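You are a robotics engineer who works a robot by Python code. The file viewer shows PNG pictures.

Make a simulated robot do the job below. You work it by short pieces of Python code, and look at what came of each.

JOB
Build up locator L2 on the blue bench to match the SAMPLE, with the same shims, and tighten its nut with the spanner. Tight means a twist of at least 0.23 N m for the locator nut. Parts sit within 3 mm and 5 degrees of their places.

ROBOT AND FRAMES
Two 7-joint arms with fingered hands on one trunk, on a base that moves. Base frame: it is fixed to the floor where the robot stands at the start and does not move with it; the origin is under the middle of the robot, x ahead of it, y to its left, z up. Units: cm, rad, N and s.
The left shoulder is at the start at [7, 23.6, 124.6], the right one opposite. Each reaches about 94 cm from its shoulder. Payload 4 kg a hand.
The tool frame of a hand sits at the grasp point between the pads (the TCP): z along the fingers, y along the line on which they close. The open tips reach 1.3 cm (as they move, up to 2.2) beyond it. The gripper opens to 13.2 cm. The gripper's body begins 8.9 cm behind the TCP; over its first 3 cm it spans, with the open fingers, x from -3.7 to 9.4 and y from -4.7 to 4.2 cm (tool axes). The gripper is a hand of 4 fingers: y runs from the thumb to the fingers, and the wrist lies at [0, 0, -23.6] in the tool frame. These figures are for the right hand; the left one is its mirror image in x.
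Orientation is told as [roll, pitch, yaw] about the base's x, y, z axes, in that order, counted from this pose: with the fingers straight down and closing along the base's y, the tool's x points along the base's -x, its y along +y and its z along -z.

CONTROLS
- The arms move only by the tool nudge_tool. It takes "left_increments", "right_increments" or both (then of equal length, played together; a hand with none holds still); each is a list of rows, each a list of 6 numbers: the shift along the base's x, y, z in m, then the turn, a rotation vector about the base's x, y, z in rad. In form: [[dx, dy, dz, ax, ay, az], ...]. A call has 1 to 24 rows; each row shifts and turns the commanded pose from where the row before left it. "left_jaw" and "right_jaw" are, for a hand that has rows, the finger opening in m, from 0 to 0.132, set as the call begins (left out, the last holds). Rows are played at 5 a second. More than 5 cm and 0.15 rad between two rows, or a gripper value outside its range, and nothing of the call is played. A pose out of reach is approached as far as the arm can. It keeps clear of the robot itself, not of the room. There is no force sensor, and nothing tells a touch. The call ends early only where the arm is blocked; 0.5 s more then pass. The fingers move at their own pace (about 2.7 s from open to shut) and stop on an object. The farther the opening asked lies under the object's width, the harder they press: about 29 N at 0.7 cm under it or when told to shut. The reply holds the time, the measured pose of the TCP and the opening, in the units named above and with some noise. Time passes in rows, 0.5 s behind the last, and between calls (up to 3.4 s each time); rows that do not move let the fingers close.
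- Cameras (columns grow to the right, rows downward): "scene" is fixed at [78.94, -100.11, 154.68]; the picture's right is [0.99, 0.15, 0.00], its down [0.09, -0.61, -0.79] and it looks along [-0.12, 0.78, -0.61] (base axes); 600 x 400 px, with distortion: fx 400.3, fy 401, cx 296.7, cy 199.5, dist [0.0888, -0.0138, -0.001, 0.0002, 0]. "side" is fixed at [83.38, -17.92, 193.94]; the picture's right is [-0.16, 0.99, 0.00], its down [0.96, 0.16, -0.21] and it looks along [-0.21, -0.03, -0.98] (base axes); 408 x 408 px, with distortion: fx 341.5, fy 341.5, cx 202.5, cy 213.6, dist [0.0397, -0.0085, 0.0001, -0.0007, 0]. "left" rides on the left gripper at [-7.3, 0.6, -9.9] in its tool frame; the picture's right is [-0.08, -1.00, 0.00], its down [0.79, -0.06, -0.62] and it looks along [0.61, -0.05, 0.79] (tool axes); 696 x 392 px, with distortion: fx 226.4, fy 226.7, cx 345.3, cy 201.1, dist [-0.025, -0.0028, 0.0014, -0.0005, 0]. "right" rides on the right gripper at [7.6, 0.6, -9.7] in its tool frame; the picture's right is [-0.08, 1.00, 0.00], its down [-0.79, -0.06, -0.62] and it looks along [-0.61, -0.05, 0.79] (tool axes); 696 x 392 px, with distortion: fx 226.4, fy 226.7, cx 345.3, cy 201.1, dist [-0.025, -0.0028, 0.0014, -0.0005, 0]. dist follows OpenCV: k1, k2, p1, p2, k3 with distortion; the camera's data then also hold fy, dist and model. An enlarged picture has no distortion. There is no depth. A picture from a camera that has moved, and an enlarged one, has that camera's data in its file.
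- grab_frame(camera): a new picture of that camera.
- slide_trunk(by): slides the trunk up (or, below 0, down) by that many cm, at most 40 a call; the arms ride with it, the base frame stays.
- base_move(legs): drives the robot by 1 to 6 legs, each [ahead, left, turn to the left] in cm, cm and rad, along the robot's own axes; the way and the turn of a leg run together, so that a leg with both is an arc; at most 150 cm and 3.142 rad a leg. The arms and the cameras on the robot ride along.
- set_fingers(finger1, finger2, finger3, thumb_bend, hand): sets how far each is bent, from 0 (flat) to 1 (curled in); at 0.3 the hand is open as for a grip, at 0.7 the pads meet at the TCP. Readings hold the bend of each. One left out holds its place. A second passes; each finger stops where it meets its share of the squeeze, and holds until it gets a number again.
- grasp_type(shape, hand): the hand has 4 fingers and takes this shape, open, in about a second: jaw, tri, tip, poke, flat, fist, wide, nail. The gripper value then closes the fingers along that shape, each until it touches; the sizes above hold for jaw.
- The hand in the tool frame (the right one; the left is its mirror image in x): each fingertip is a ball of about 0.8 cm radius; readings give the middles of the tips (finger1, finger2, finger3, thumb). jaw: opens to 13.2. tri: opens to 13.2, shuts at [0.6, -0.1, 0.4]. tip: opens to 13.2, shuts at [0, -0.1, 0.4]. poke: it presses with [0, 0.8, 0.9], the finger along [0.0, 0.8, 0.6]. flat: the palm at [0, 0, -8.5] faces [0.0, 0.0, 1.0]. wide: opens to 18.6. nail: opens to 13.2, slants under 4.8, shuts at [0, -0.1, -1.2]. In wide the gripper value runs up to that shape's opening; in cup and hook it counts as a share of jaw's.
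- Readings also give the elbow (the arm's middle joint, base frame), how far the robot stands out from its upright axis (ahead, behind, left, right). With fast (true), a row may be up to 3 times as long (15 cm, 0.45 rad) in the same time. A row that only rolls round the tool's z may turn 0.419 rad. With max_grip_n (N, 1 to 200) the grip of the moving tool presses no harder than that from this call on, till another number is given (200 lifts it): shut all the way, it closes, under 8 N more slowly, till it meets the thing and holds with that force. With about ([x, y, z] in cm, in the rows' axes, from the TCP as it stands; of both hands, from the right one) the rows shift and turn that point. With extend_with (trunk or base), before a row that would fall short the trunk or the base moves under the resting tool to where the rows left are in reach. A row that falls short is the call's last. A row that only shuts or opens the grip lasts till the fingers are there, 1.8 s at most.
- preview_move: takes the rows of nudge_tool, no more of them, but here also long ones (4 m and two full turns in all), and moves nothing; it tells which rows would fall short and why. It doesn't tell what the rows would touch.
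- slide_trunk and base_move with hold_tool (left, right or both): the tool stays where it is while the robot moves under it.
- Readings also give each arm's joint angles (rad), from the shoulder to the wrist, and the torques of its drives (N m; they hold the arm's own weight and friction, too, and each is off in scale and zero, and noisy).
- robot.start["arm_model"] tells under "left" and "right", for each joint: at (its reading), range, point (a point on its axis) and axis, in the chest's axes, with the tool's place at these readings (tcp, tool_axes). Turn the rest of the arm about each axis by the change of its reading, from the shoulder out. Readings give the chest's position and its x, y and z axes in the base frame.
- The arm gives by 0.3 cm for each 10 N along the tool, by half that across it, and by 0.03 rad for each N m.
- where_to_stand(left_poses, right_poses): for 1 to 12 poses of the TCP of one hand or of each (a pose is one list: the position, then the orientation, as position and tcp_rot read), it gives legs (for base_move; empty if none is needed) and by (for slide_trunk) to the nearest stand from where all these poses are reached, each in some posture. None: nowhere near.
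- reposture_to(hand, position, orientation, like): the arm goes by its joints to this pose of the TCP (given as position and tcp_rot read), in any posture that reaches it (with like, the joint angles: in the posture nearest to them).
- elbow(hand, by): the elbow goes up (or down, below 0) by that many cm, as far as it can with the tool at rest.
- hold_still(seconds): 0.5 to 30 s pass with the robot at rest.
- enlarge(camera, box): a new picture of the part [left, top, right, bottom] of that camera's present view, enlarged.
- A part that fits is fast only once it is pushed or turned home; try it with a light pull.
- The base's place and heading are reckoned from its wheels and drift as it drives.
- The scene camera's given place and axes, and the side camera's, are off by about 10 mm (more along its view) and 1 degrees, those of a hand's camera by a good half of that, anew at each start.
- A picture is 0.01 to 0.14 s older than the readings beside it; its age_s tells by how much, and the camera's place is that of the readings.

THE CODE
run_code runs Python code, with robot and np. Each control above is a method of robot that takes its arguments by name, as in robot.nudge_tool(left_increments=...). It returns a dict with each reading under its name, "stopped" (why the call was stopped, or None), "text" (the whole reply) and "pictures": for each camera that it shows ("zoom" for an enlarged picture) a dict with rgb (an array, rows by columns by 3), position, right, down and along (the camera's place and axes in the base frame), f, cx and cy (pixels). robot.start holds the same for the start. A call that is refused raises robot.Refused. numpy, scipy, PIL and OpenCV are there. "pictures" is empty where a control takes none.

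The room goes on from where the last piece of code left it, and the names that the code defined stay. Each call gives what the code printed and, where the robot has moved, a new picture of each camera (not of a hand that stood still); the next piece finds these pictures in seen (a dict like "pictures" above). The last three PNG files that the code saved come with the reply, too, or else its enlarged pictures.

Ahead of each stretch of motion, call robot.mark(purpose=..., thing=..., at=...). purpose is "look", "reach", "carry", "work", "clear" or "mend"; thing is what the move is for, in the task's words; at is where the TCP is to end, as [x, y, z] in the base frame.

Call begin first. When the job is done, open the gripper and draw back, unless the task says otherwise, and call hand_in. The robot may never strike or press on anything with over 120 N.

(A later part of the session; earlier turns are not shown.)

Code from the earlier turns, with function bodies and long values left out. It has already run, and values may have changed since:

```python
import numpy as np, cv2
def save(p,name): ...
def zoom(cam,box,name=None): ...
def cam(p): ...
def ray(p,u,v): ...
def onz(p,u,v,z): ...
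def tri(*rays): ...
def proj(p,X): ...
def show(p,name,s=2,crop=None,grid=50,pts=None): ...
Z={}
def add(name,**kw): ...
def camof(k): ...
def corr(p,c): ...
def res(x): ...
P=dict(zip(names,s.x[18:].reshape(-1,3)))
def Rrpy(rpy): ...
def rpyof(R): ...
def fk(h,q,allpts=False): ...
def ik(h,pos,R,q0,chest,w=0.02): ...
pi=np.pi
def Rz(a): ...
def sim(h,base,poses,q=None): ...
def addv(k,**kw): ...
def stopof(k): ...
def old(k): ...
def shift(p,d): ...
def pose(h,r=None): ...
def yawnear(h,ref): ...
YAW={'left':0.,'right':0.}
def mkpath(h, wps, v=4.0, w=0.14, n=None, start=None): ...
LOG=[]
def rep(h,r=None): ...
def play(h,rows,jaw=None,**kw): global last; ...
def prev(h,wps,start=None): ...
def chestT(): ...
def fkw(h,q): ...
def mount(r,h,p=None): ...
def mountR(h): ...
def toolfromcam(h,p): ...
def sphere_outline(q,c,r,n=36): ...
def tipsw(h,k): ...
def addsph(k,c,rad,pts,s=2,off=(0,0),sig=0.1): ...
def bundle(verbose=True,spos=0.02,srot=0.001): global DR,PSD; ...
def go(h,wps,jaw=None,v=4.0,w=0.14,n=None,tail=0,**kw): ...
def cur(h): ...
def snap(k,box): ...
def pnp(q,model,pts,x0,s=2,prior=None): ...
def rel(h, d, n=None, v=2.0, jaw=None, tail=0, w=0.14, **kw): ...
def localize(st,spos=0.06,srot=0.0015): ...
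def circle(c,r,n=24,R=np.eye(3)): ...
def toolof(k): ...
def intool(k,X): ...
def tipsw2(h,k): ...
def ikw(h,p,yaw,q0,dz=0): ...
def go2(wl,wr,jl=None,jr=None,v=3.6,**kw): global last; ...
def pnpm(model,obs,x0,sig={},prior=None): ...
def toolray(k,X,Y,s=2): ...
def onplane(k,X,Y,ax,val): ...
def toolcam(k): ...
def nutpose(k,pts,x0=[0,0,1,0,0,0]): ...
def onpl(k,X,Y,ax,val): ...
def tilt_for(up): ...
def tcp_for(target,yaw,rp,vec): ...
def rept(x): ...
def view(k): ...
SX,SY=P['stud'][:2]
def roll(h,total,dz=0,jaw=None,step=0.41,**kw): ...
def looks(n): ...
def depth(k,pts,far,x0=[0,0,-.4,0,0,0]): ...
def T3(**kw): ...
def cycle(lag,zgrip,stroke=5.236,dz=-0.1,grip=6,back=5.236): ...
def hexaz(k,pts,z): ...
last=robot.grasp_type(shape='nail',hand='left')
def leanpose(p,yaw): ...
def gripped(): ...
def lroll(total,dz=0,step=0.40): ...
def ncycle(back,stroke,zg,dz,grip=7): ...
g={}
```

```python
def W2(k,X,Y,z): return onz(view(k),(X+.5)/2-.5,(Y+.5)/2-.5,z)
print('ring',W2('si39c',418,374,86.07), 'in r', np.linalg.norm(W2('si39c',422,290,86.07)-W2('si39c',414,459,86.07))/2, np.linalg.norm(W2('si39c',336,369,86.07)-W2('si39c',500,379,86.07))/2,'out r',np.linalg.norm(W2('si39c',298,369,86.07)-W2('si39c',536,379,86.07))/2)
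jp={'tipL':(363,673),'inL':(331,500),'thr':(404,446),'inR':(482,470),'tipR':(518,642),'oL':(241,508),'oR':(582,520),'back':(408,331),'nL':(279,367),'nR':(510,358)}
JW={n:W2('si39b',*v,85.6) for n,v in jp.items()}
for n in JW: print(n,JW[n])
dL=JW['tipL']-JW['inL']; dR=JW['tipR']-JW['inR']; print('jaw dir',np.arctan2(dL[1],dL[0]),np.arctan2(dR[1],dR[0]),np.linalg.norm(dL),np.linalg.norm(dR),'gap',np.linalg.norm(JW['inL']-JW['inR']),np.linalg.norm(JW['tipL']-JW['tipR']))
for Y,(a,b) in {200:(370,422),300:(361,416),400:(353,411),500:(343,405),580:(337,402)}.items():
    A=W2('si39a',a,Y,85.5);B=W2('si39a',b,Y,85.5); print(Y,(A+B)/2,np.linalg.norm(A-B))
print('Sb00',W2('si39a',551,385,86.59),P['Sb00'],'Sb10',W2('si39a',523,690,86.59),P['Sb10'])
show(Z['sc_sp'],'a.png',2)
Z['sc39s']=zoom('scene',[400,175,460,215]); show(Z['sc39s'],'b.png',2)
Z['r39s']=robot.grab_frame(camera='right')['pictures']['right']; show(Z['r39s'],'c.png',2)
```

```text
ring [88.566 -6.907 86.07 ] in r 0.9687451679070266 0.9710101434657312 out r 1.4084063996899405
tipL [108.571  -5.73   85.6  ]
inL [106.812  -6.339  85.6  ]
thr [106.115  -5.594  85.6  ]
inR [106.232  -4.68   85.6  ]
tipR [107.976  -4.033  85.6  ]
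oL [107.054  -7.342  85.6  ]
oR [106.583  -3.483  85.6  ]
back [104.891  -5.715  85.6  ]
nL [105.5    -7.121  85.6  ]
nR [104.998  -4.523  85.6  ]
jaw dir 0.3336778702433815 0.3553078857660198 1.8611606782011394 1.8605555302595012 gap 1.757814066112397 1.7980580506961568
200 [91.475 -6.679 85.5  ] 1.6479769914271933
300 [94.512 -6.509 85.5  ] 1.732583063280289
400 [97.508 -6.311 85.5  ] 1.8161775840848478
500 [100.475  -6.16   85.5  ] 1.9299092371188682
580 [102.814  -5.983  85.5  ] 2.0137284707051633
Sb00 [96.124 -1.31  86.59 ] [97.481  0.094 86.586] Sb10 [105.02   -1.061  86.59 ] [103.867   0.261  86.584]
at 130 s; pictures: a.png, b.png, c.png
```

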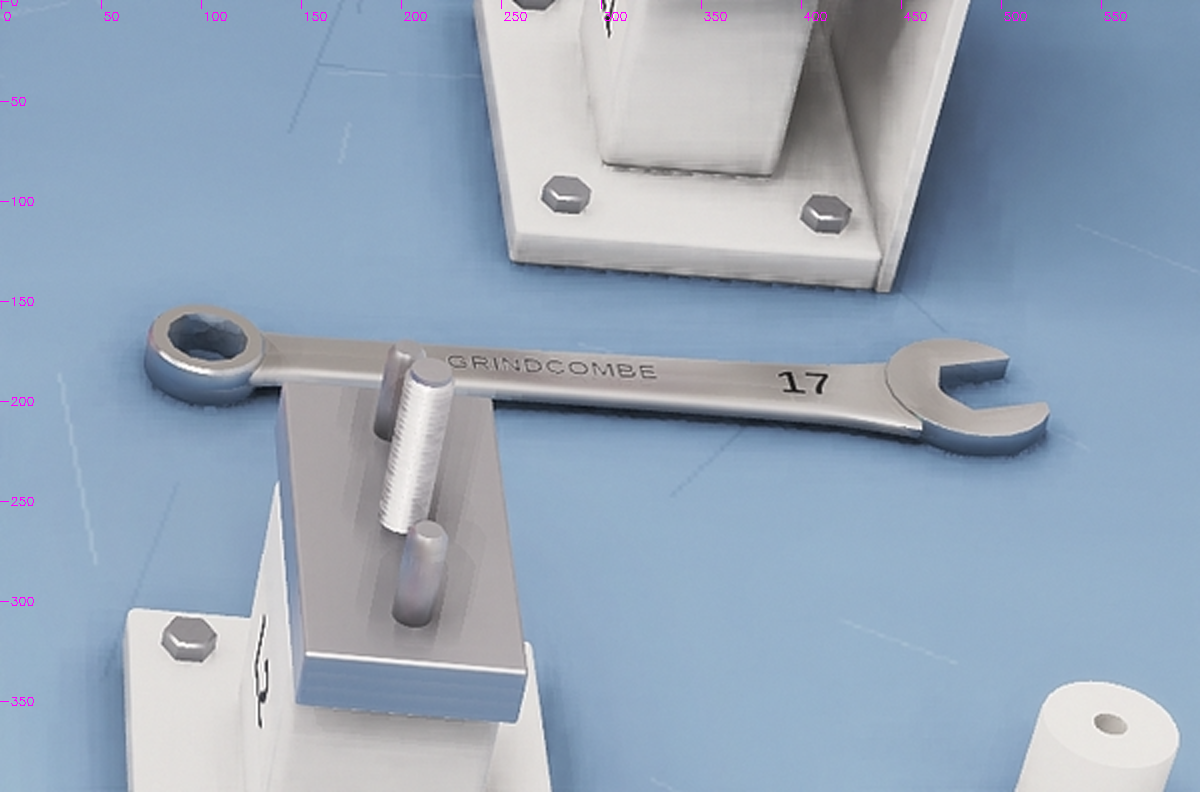

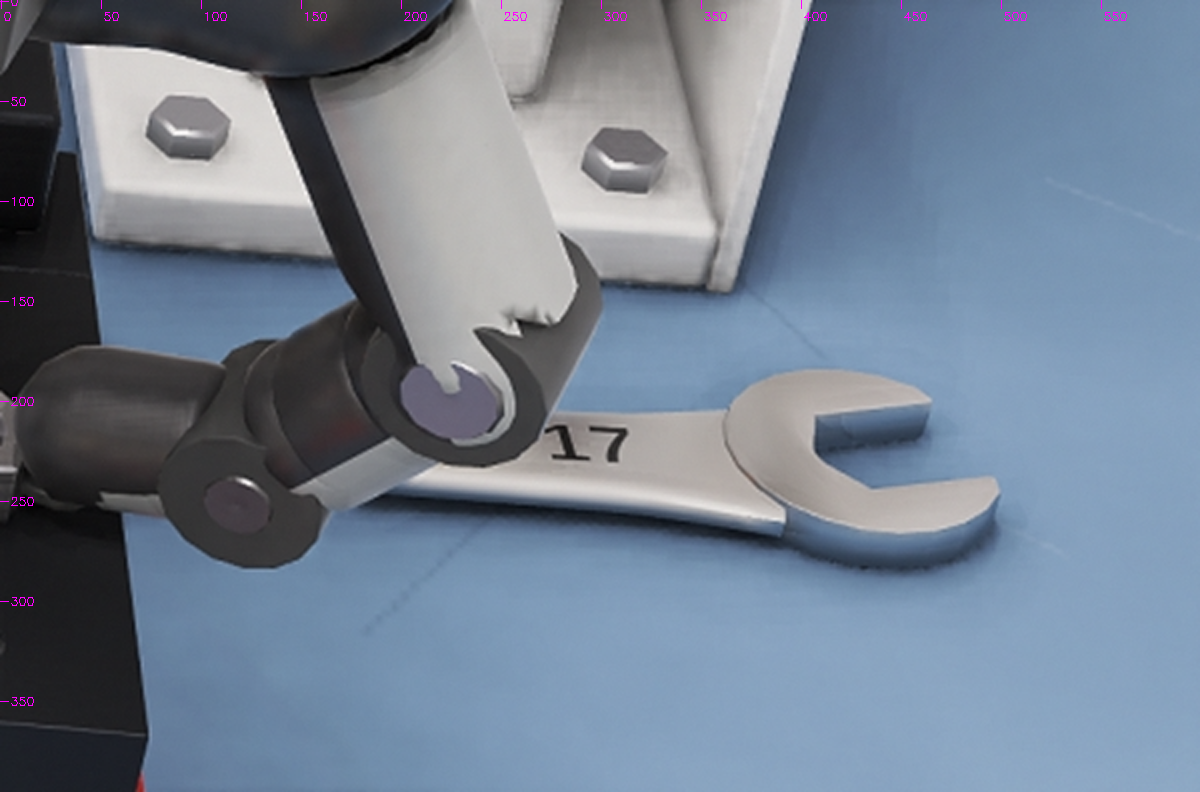

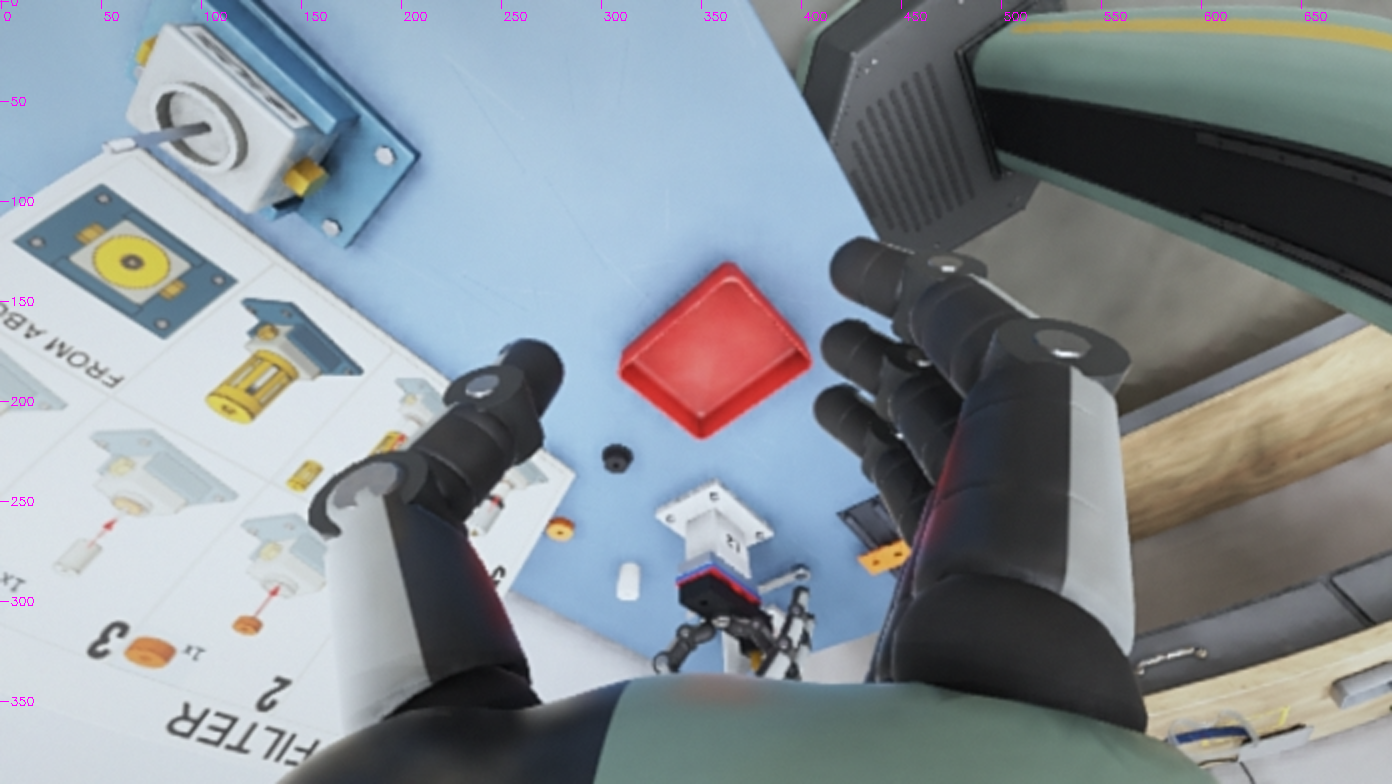

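```python
robot.mark(purpose='work',thing='locator nut',at=[91.35,-23.22,97.15])
play('left',lroll(-0.38)); YAW['left']-=0.38; rep('left'); print(cur('left'))
looks(40)
snap('l40b',[305,185,370,235]); show(Z['l40b'],'c.png',2)
```

```text
t 131.2 stop None left [91.43, -23.21, 97.18] [0.073, -0.079, 0.802] w 1.3 
 q [1.878, -0.096, -2.25, 1.347, -1.045, 0.429, -0.892] tq [17.12, 3.37, 5.41, -2.46, 0.13, 0.54, -0.2] 
 tips [[-2.4, 8.15, 0.16], [-0.03, 1.32, -1.09], [2.3, 8.19, 0.18], [0.0, -1.63, -1.27]] bend [0.22, 0.72, 0.23, 0.55] chest [35.87, -22.59, 133.14]
[ 91.416 -23.269  97.192   0.801   0.075  -0.078]
at 131 s; pictures: scene, left, side, a.png, b.png, c.png
```

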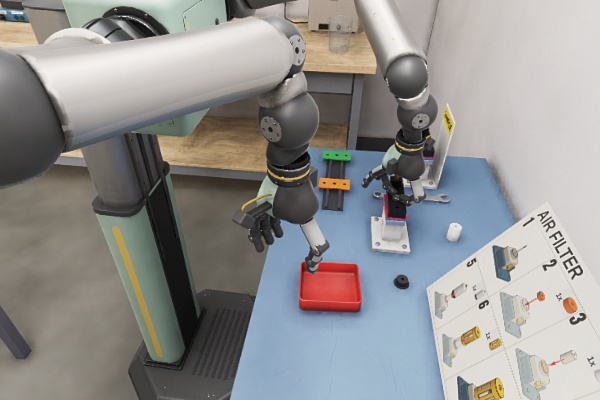

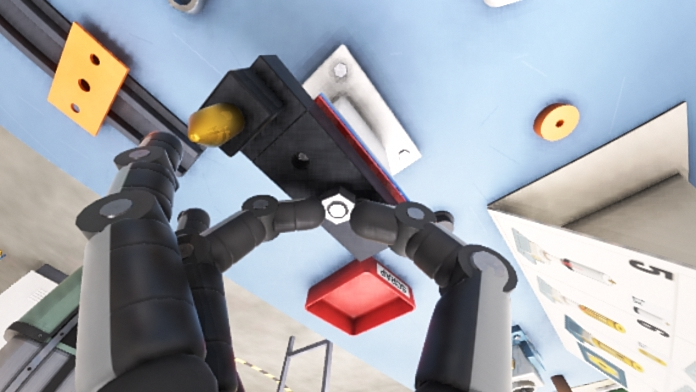

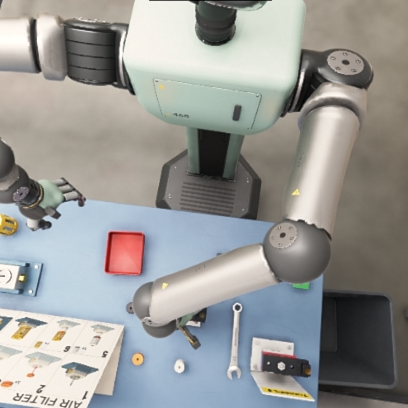

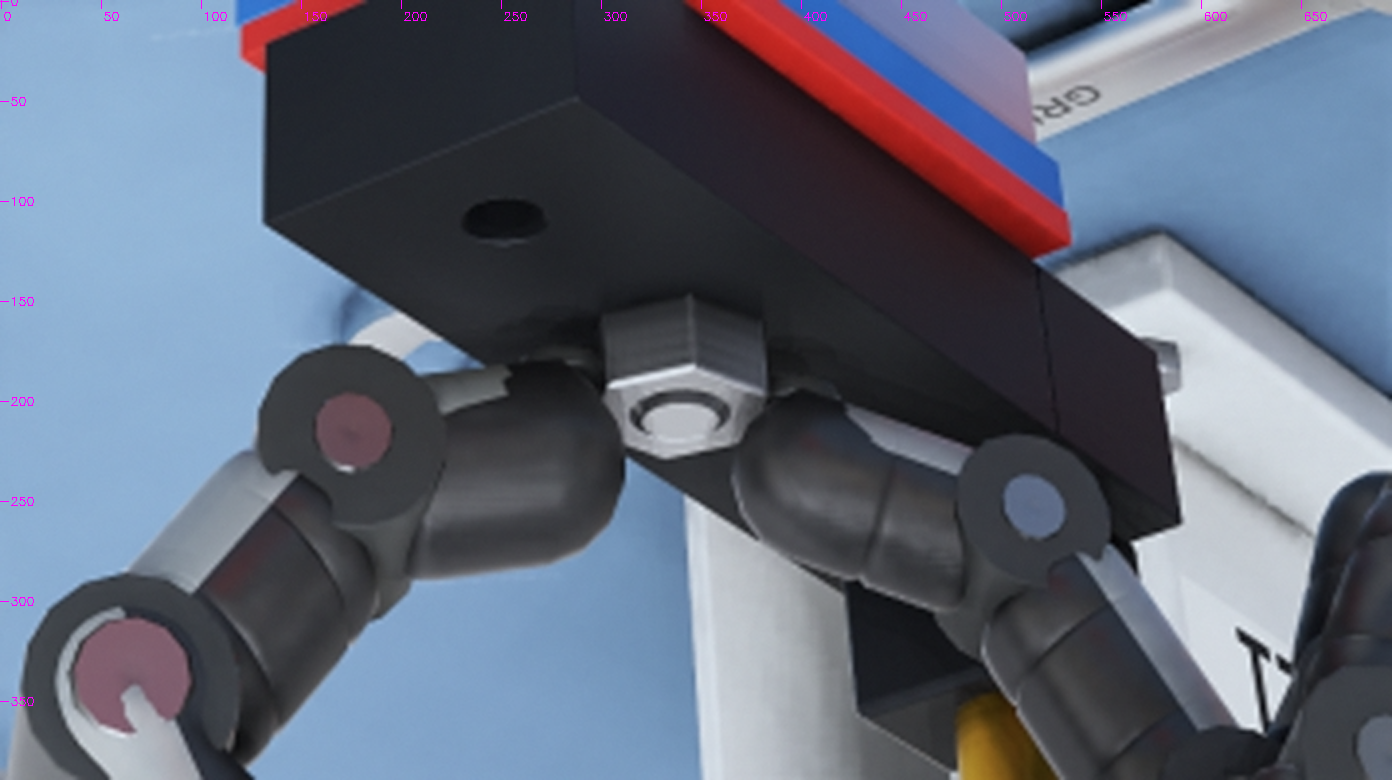

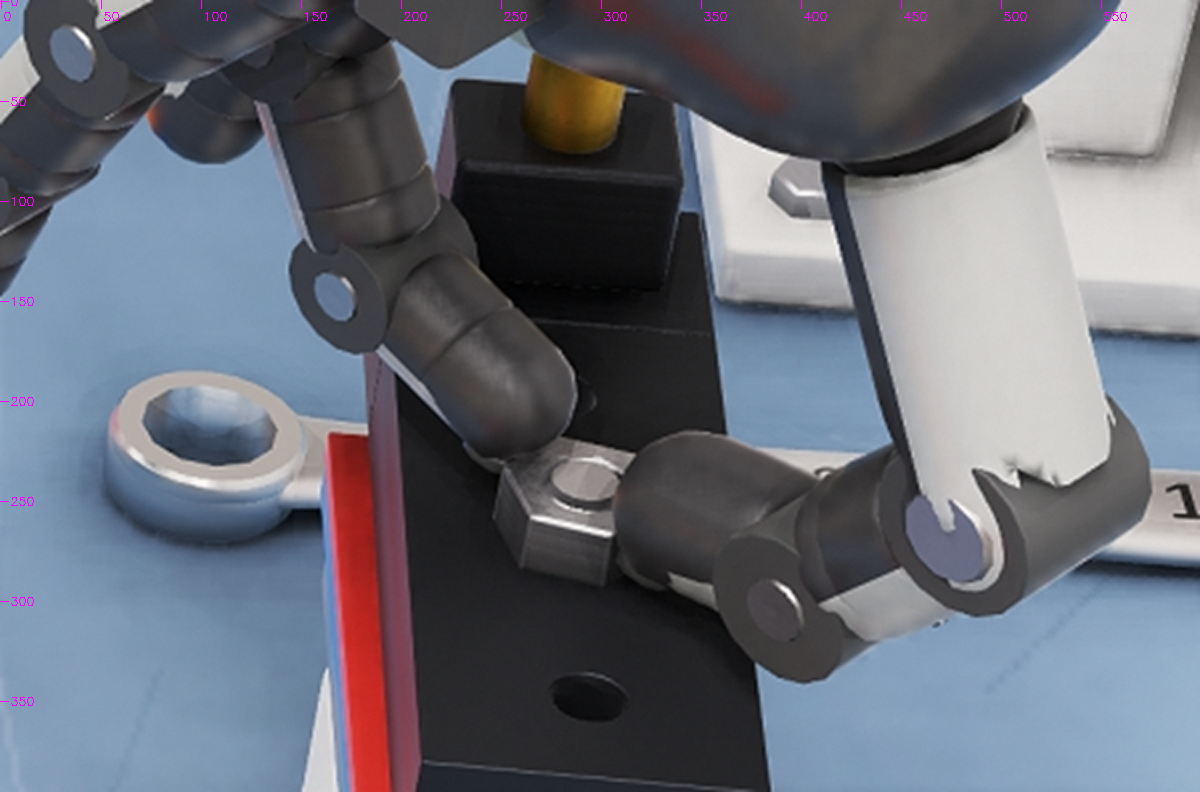

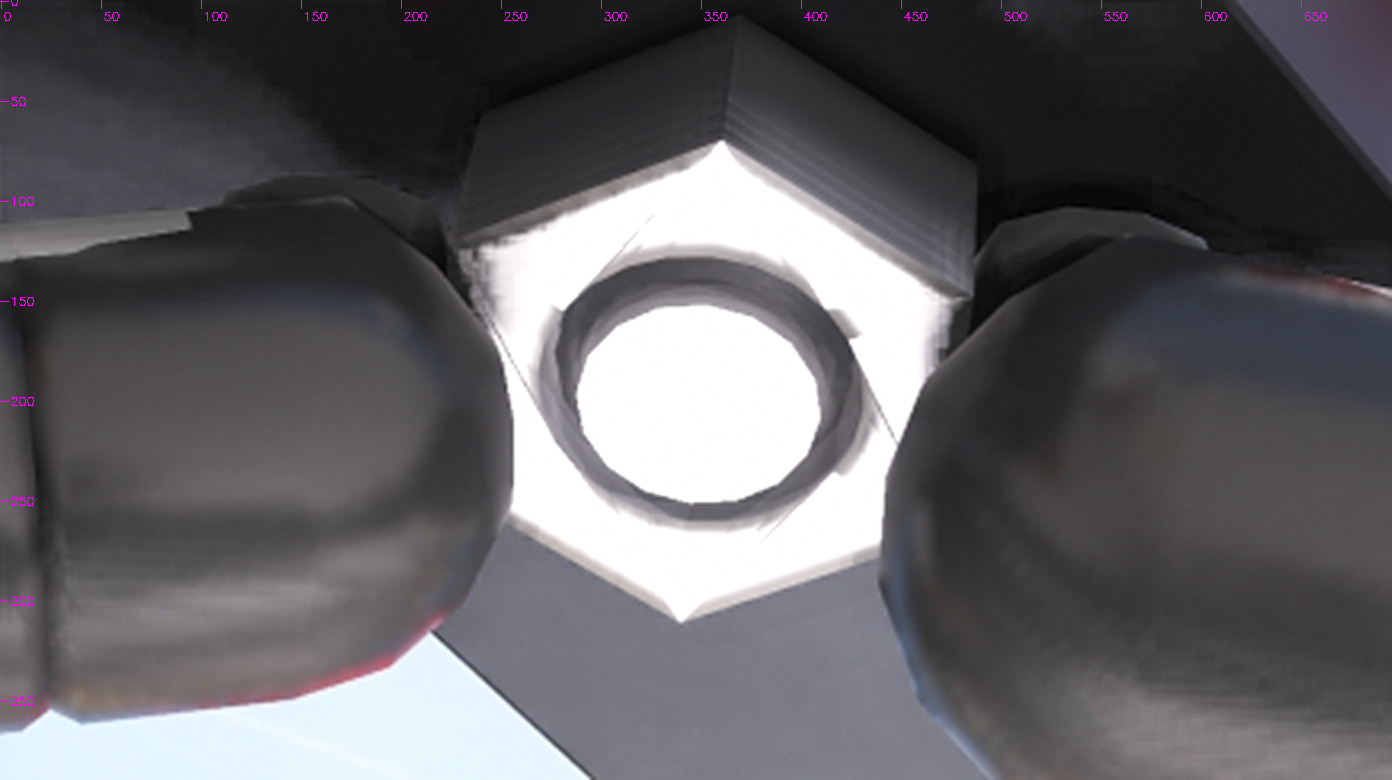

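```python
q=view('l40b')
pts={'top':(722,140),'tr':(970,296),'bot':(681,625),'tl':(460,248)}
Wn={n:W2('l40b',*v,97.77) for n,v in pts.items()}
print(Wn)
d=Wn['top']-Wn['bot']; print('corner az',np.arctan2(d[1],d[0]),np.linalg.norm(d),(Wn['top']+Wn['bot'])/2)
d=Wn['tl']-Wn['tr']; print(np.arctan2(d[1],d[0])-pi/2,np.linalg.norm(d))
am=robot.start['arm_model']['left']; print(am)
show(Z['sc_sn'],'a.png',2)
```

```text
{'top': array([ 92.043, -22.78 ,  97.77 ]), 'tr': array([ 92.31 , -23.722,  97.77 ]), 'bot': array([ 90.666, -24.22 ,  97.77 ]), 'tl': array([ 91.098, -22.586,  97.77 ])}
corner az 0.8076959736418229 1.9927879217033193 [ 91.354 -23.5    97.77 ]
0.8177133169676352 1.6614115140430616
{'at': [2.4192, 0.39794, -1.71496, 1.9511, -1.45997, 0.79308, -1.60082], 'range': [[-1.15192, 2.96706], [-0.40143, 2.56563], [-2.56563, 2.56563], [0.03491, 2.51327], [-1.46608, 1.46608], [-2.00713, 2.00713], [-3.00197, 3.00197]], 'point': [[6.63, 16.33, 0.03], [6.63, 23.66, 0.03], [12.96, 27.7, 7.25], [28.87, 34.27, 24.71], [34.12, 6.57, 24.81], [39.74, 6.74, 19.33], [39.76, 6.74, 13.83]], 'axis': [[0.0, -1.0, 0.0008], [-0.7521, 0.0006, 0.659], [-0.6075, -0.388, -0.6931], [0.7076, 0.1319, -0.6942], [-0.698, -0.0217, -0.7157], [-0.0305, 0.9995, -0.0006], [-0.0045, 0.0004, 1.0]], 'slides': [False, False, False, False, False, False, False], 'tcp': [39.85, 6.73, -4.31], 'tool_axes': [[-1.0, -0.0005, -0.0045], [-0.0005, 1.0, -0.0004], [0.0045, -0.0004, -1.0]]}
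at 131 s; pictures: a.png
```

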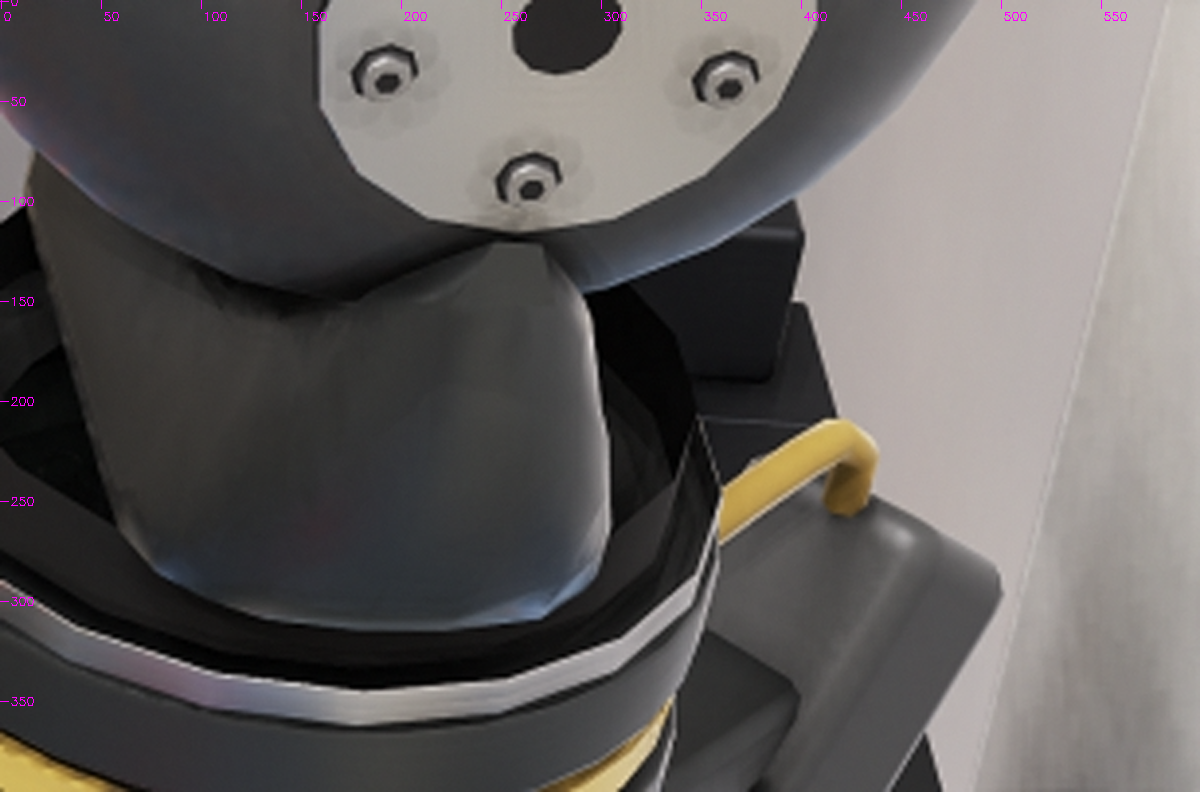

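```python
def hp(az,r=8.6,z=97.0): return [SX+r*np.cos(az),SY+r*np.sin(az),z,az]
q0=last['left_joint angles']
for az in [4.72,4.5,3.68,3.0,2.3]:
    p=hp(az); print(az,np.round(p,1),ikw('left',p[:3],az,[q0[0],q0[1],q0[2],q0[3],q0[4],q0[5],az-1.7]))
print(ikw('left',[98.3,-6.3,85],3.2,q0[:6]+[1.3]))
prev('left',[[91.4,-23.3,104,0.8],[96,-12,104,3.2],[98.3,-6.3,95,3.2],[98.3,-6.3,85,3.2]])
prev('left',[[91.4,-23.3,104,0.8],[96,-12,104,3.2],[98.3,-6.3,95,3.2],[98.3,-6.3,85,3.2],[98.3,-6.3,104,3.2],hp(4.72,12,104),hp(4.72),hp(4.0),hp(3.3),hp(2.3)])
```

```text
4.72 [ 91.4 -31.9  97.    4.7] (array([ 1.792, -0.23 , -2.173,  1.127, -1.05 ,  0.464,  3.002]), np.float64(8.82272601589374e-06))
4.5 [ 89.5 -31.7  97.    4.5] (array([ 1.828, -0.206, -2.178,  1.242, -1.007,  0.441,  2.864]), np.float64(4.3174450970953945e-06))
3.68 [ 84.  -27.7  97.    3.7] (array([ 1.871, -0.045, -2.123,  1.591, -0.998,  0.289,  2.183]), np.float64(1.2111681604392248e-05))
3.0 [ 82.8 -22.1  97.    3. ] (array([ 1.906,  0.1  , -2.157,  1.765, -0.971,  0.227,  1.502]), np.float64(1.7023876630324422e-05))
2.3 [ 85.6 -16.9  97.    2.3] (array([ 1.928,  0.205, -2.225,  1.761, -0.944,  0.241,  0.683]), np.float64(1.6807087359752062e-05))
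(array([ 1.63 ,  0.191, -2.417,  1.13 , -0.804,  0.377,  1.133]), np.float64(8.879851679101461e-06))
every row is in reach
left fingertips at the last pose, as now bent (base frame): [[96.4, -14.6, 84.7], [98.3, -7.5, 86.0], [101.0, -14.3, 84.7], [98.1, -4.6, 86.2]]
every row is in reach
left fingertips at the last pose, as now bent (base frame): [[77.9, -20.6, 96.7], [84.6, -17.7, 98.0], [81.0, -24.0, 96.7], [86.7, -15.8, 98.2]]
at 131 s; pictures: scene, side
```

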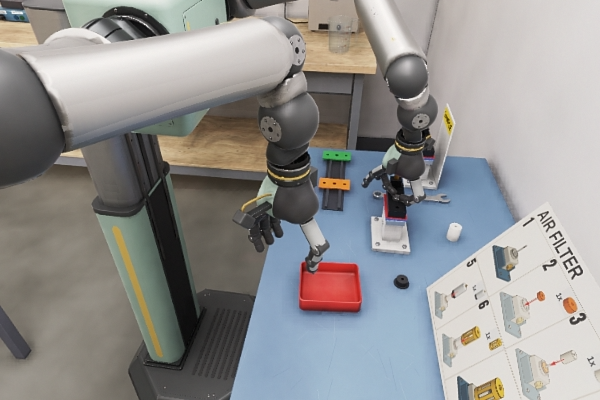

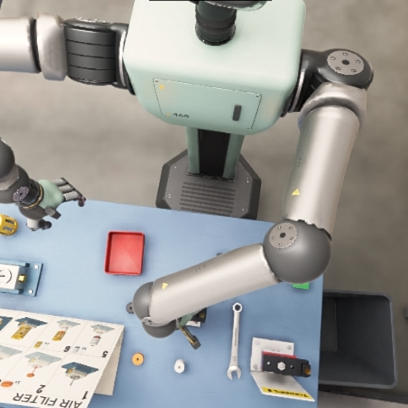

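```python
for r in LOG:
    if 'left_fingertips' in r:
        t=np.array(r['left_fingertips'])
        if t[1][2]<-0.3: print(r['time_s'],r['left_position'],r['left_grip_width'],r['left_fingertips'],r['left_joint torques'][-3:])
```

```text
61.2 [66.81, -0.49, 87.95] 3.12 [[-2.29, 10.27, -1.14], [-0.06, 2.28, -1.02], [2.34, 10.35, -1.23], [-0.02, -2.55, -1.26]] [0.14, -0.19, -0.21]
62.4 [66.73, -0.57, 84.88] 2.69 [[-2.29, 10.27, -1.14], [-0.06, 2.28, -1.02], [2.32, 10.26, -1.26], [0.02, -2.43, -1.15]] [0.17, -0.13, -0.16]
63.9 [66.76, -0.65, 84.79] 1.31 [[-2.25, 9.41, -0.56], [-0.01, 1.32, -1.12], [2.25, 9.82, -0.79], [-0.05, -1.63, -1.28]] [-0.01, -0.16, -0.21]
65.1 [66.73, -0.44, 87.9] 1.21 [[-2.28, 8.3, 0.08], [0.01, 1.29, -1.14], [2.33, 9.25, -0.31], [-0.05, -1.63, -1.28]] [0.04, 0.0, -0.17]
69.7 [91.48, -23.69, 98.82] 1.2 [[-2.28, 8.3, 0.08], [-0.06, 1.24, -1.2], [2.33, 9.25, -0.31], [-0.05, -1.63, -1.28]] [-0.19, -0.08, -0.2]
70.3 [91.33, -23.44, 98.09] 1.2 [[-2.28, 8.3, 0.08], [-0.06, 1.24, -1.2], [2.33, 9.25, -0.31], [-0.05, -1.63, -1.28]] [-0.08, 0.12, -0.18]
71.2 [91.56, -23.33, 97.69] 1.19 [[-2.28, 8.3, 0.08], [-0.06, 1.24, -1.2], [2.33, 9.25, -0.31], [-0.05, -1.63, -1.28]] [-0.03, -0.24, -0.25]
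73.9 [91.17, -23.36, 97.63] 1.27 [[-2.28, 8.3, 0.08], [-0.06, 1.24, -1.2], [2.33, 9.25, -0.31], [-0.05, -1.63, -1.28]] [-0.26, -0.1, -0.16]
77.0 [91.27, -23.12, 97.4] 1.27 [[-2.28, 8.3, 0.08], [-0.06, 1.24, -1.2], [2.33, 9.25, -0.31], [-0.05, -1.63, -1.28]] [-0.48, 0.0, -0.15]
78.7 [91.42, -23.08, 97.3] 3.0 [[-2.33, 9.79, -0.8], [0.01, 2.3, -1.11], [2.31, 10.2, -1.15], [-0.08, -2.56, -1.28]] [0.22, -0.3, -0.18]
80.6 [91.38, -23.29, 103.04] 3.0 [[-2.23, 10.18, -1.2], [0.01, 2.3, -1.11], [2.31, 10.2, -1.15], [-0.08, -2.56, -1.28]] [0.02, -0.08, -0.18]
111.2 [91.38, -23.26, 99.76] 2.82 [[-2.32, 10.19, -1.18], [0.03, 2.03, -1.09], [2.29, 10.26, -1.3], [-0.03, -2.61, -1.23]] [-0.02, -0.16, -0.16]
112.5 [91.33, -23.19, 97.23] 2.71 [[-2.31, 10.14, -0.93], [0.03, 2.23, -1.08], [2.25, 10.19, -1.21], [0.03, -2.28, -1.3]] [-0.08, -0.11, -0.19]
113.8 [91.53, -23.19, 97.31] 1.32 [[-2.22, 9.32, -0.38], [-0.02, 1.3, -1.1], [2.27, 9.58, -0.65], [-0.01, -1.66, -1.4]] [-0.49, 0.5, -0.23]
116.5 [91.35, -23.09, 97.22] 1.23 [[-2.34, 7.75, 0.35], [-0.02, 1.3, -1.1], [2.28, 7.81, 0.39], [-0.01, -1.66, -1.4]] [-0.4, -0.1, -0.26]
119.7 [91.29, -23.29, 97.18] 2.82 [[-2.38, 10.38, -1.23], [-0.04, 2.16, -1.04], [2.28, 10.15, -1.12], [-0.03, -2.31, -1.27]] [-0.15, -0.15, -0.2]
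120.8 [91.32, -23.31, 97.2] 1.55 [[-2.31, 9.51, -0.53], [0.07, 1.43, -1.33], [2.38, 9.22, -0.37], [0.01, -1.6, -1.42]] [-0.38, 0.07, -0.13]
123.1 [91.42, -23.22, 97.14] 1.32 [[-2.3, 7.72, 0.24], [0.02, 1.32, -1.12], [2.31, 7.74, 0.48], [0.06, -1.6, -1.29]] [-0.45, 0.32, -0.17]
126.2 [91.5, -23.12, 97.08] 2.59 [[-2.3, 9.79, -0.75], [0.07, 2.11, -1.17], [2.27, 10.3, -1.25], [-0.06, -2.25, -1.35]] [-0.03, -0.21, -0.17]
127.5 [91.47, -23.33, 97.01] 1.42 [[-2.31, 9.39, -0.52], [0.0, 1.39, -1.15], [2.34, 9.47, -0.61], [0.03, -1.65, -1.45]] [-0.6, 0.33, -0.16]
129.4 [91.37, -23.13, 97.2] 1.31 [[-2.4, 8.15, 0.16], [0.05, 1.27, -1.23], [2.3, 8.19, 0.18], [0.0, -1.63, -1.27]] [-0.1, -0.04, -0.16]
130.4 [91.4, -23.2, 97.19] 1.31 [[-2.4, 8.15, 0.16], [-0.03, 1.32, -1.09], [2.3, 8.19, 0.18], [0.0, -1.63, -1.27]] [0.22, -0.25, -0.18]
131.2 [91.43, -23.21, 97.18] 1.3 [[-2.4, 8.15, 0.16], [-0.03, 1.32, -1.09], [2.3, 8.19, 0.18], [0.0, -1.63, -1.27]] [0.13, 0.54, -0.2]
at 131 s; pictures: none, as the robot has not moved
```

```python
snap('l40c',[270,20,440,180]); show(Z['l40c'],'a.png',2)
show(Z['sc_sa'],'b.png',2)
show(Z['si_L2'],'c.png',2)
```

```text
at 131 s; pictures: a.png, b.png, c.png
```

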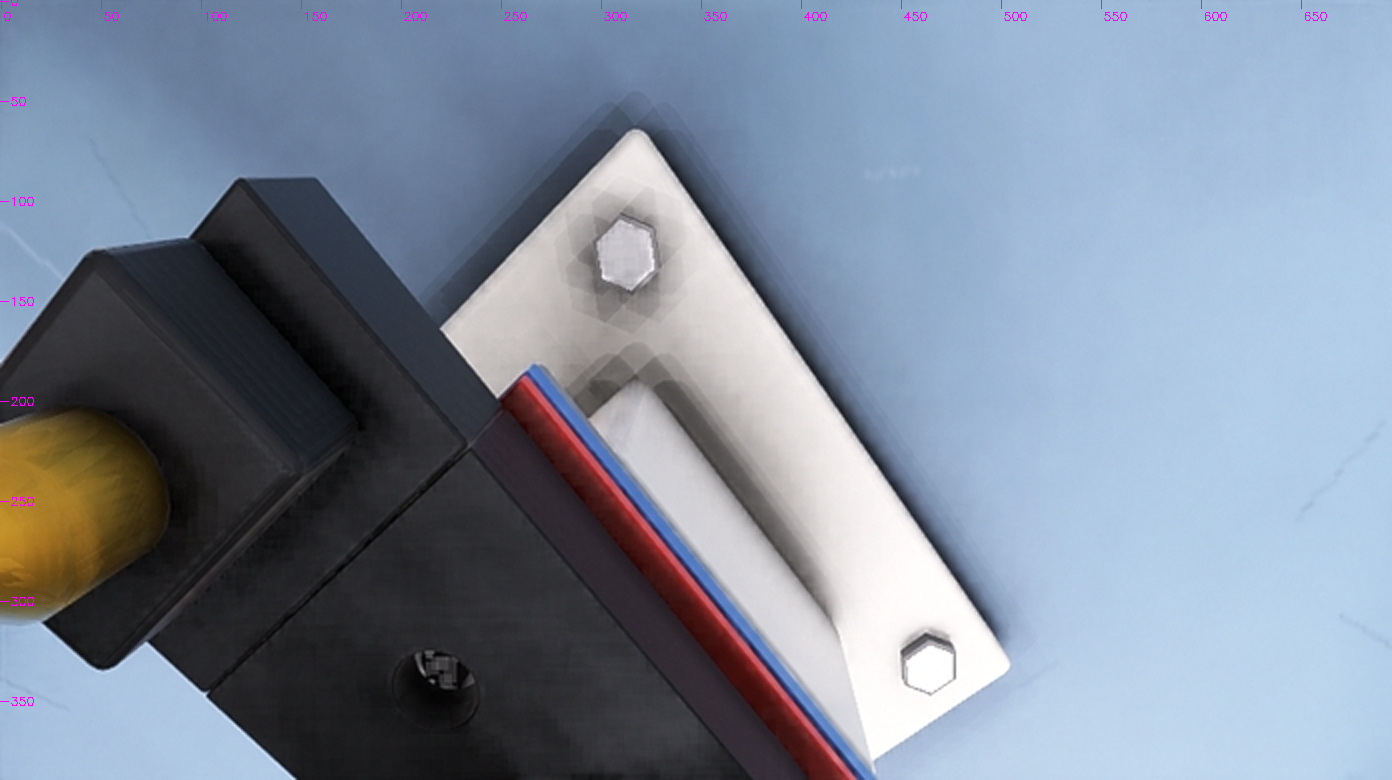

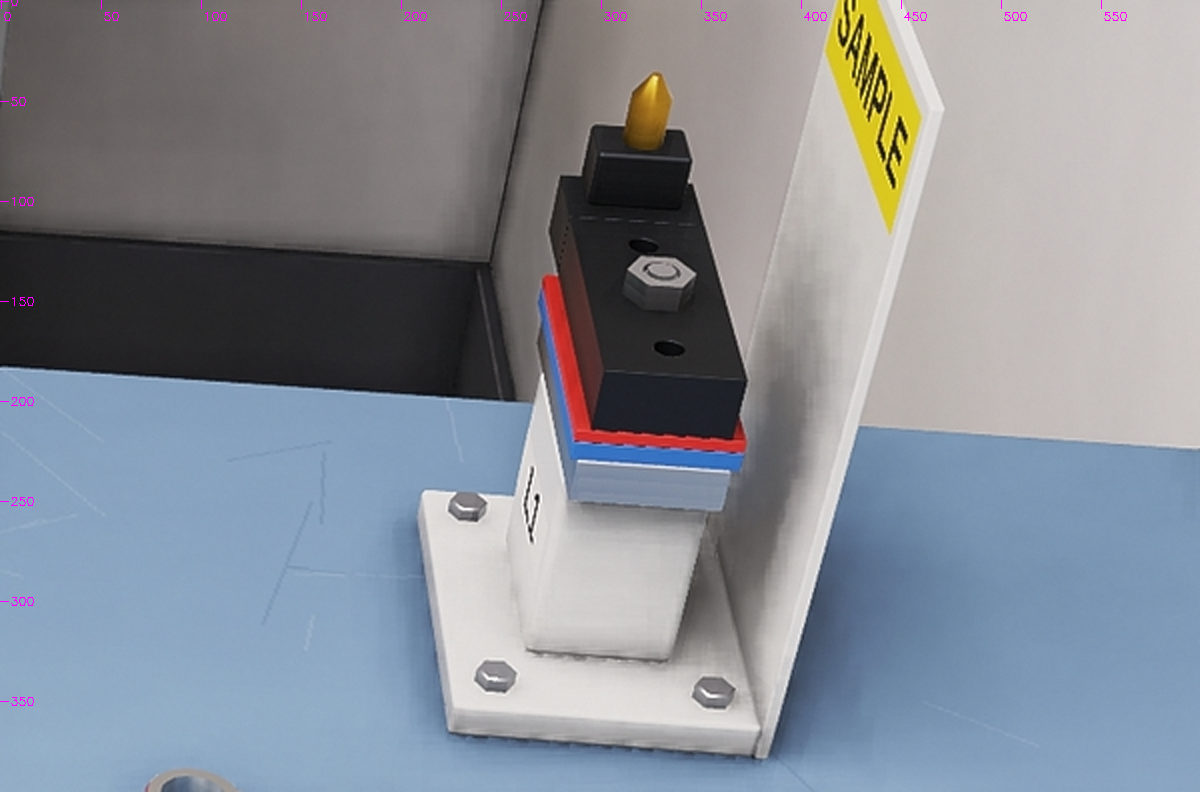

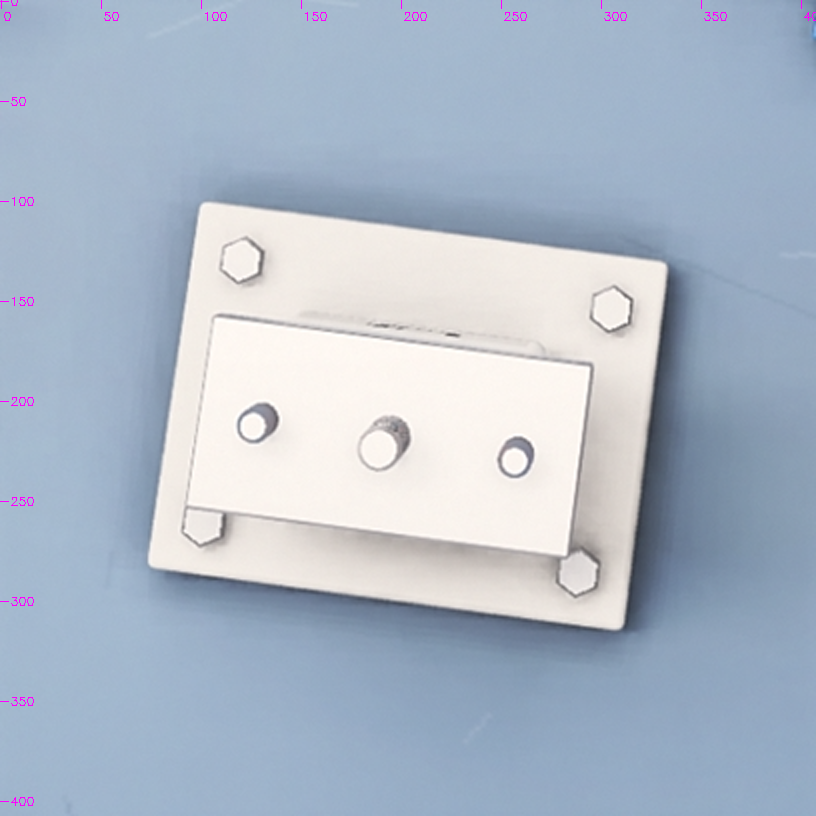

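```python
print('corner',W2('l40c',637,124,86.2),W2('si_L2',624,631,86.2),'bolt',W2('l40c',627,256,86.59),W2('si_L2',578,572,86.59))
print('sample sign top', T3(sc_sa=(937,108),si_sa=(0,0)) if False else '')
for X in [97.8,98.3,98.7]:
    y=-6.311+(X-97.508)*0.061
    for yaw in [3.2,3.26]:
        R=Rrpy([0,0,yaw]); T=np.array([X,y,84.8])
        print(X,yaw,T,[np.round(T+R@np.array(t),2) for t in [[-2.3,10.3,-1.2],[2.3,10.3,-1.2],[0,-5.5,-4.6],[-7.3,.6,-9.9]]])
for r in LOG:
    if 55<r['time_s']<66: print(r['time_s'],r.get('left_position'),r.get('left_tcp_rot'),r['stopped'])
show(Z['l21a'],'a.png',2); show(Z['l22a'],'b.png',2); show(Z['l23a'],'c.png',2)
```

```text
corner [ 95.731 -17.377  86.2  ] [ 95.642 -17.195  86.2  ] bolt [ 94.471 -18.701  86.59 ] [ 94.392 -18.542  86.59 ]
sample sign top 
97.8 3.2 [97.8   -6.293 84.8  ] [array([ 96.11, -16.71,  86.  ]), array([100.7 , -16.44,  86.  ]), array([97.48, -0.8 , 89.4 ]), array([90.55, -7.32, 94.7 ])]
97.8 3.26 [97.8   -6.293 84.8  ] [array([ 96.73, -16.79,  86.  ]), array([101.3 , -16.25,  86.  ]), array([97.15, -0.83, 89.4 ]), array([90.62, -7.75, 94.7 ])]
98.3 3.2 [98.3   -6.263 84.8  ] [array([ 96.61, -16.68,  86.  ]), array([101.2 , -16.41,  86.  ]), array([97.98, -0.77, 89.4 ]), array([91.05, -7.29, 94.7 ])]
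98.3 3.26 [98.3   -6.263 84.8  ] [array([ 97.23, -16.76,  86.  ]), array([101.8 , -16.22,  86.  ]), array([97.65, -0.8 , 89.4 ]), array([91.12, -7.72, 94.7 ])]
98.7 3.2 [98.7   -6.238 84.8  ] [array([ 97.01, -16.65,  86.  ]), array([101.6 , -16.39,  86.  ]), array([98.38, -0.75, 89.4 ]), array([91.45, -7.26, 94.7 ])]
98.7 3.26 [98.7   -6.238 84.8  ] [array([ 97.63, -16.74,  86.  ]), array([102.2 , -16.19,  86.  ]), array([98.05, -0.78, 89.4 ]), array([91.52, -7.7 , 94.7 ])]
58.0 [66.91, -0.52, 91.56] [0.001, -0.002, 2.643] None
61.2 [66.81, -0.49, 87.95] [0.0, 0.003, 2.634] None
62.4 [66.73, -0.57, 84.88] [-0.003, 0.002, 2.626] None
63.9 [66.76, -0.65, 84.79] [0.002, 0.005, 2.627] None
65.1 [66.73, -0.44, 87.9] [0.0, 0.005, 2.627] None
at 131 s; pictures: a.png, b.png, c.png
```

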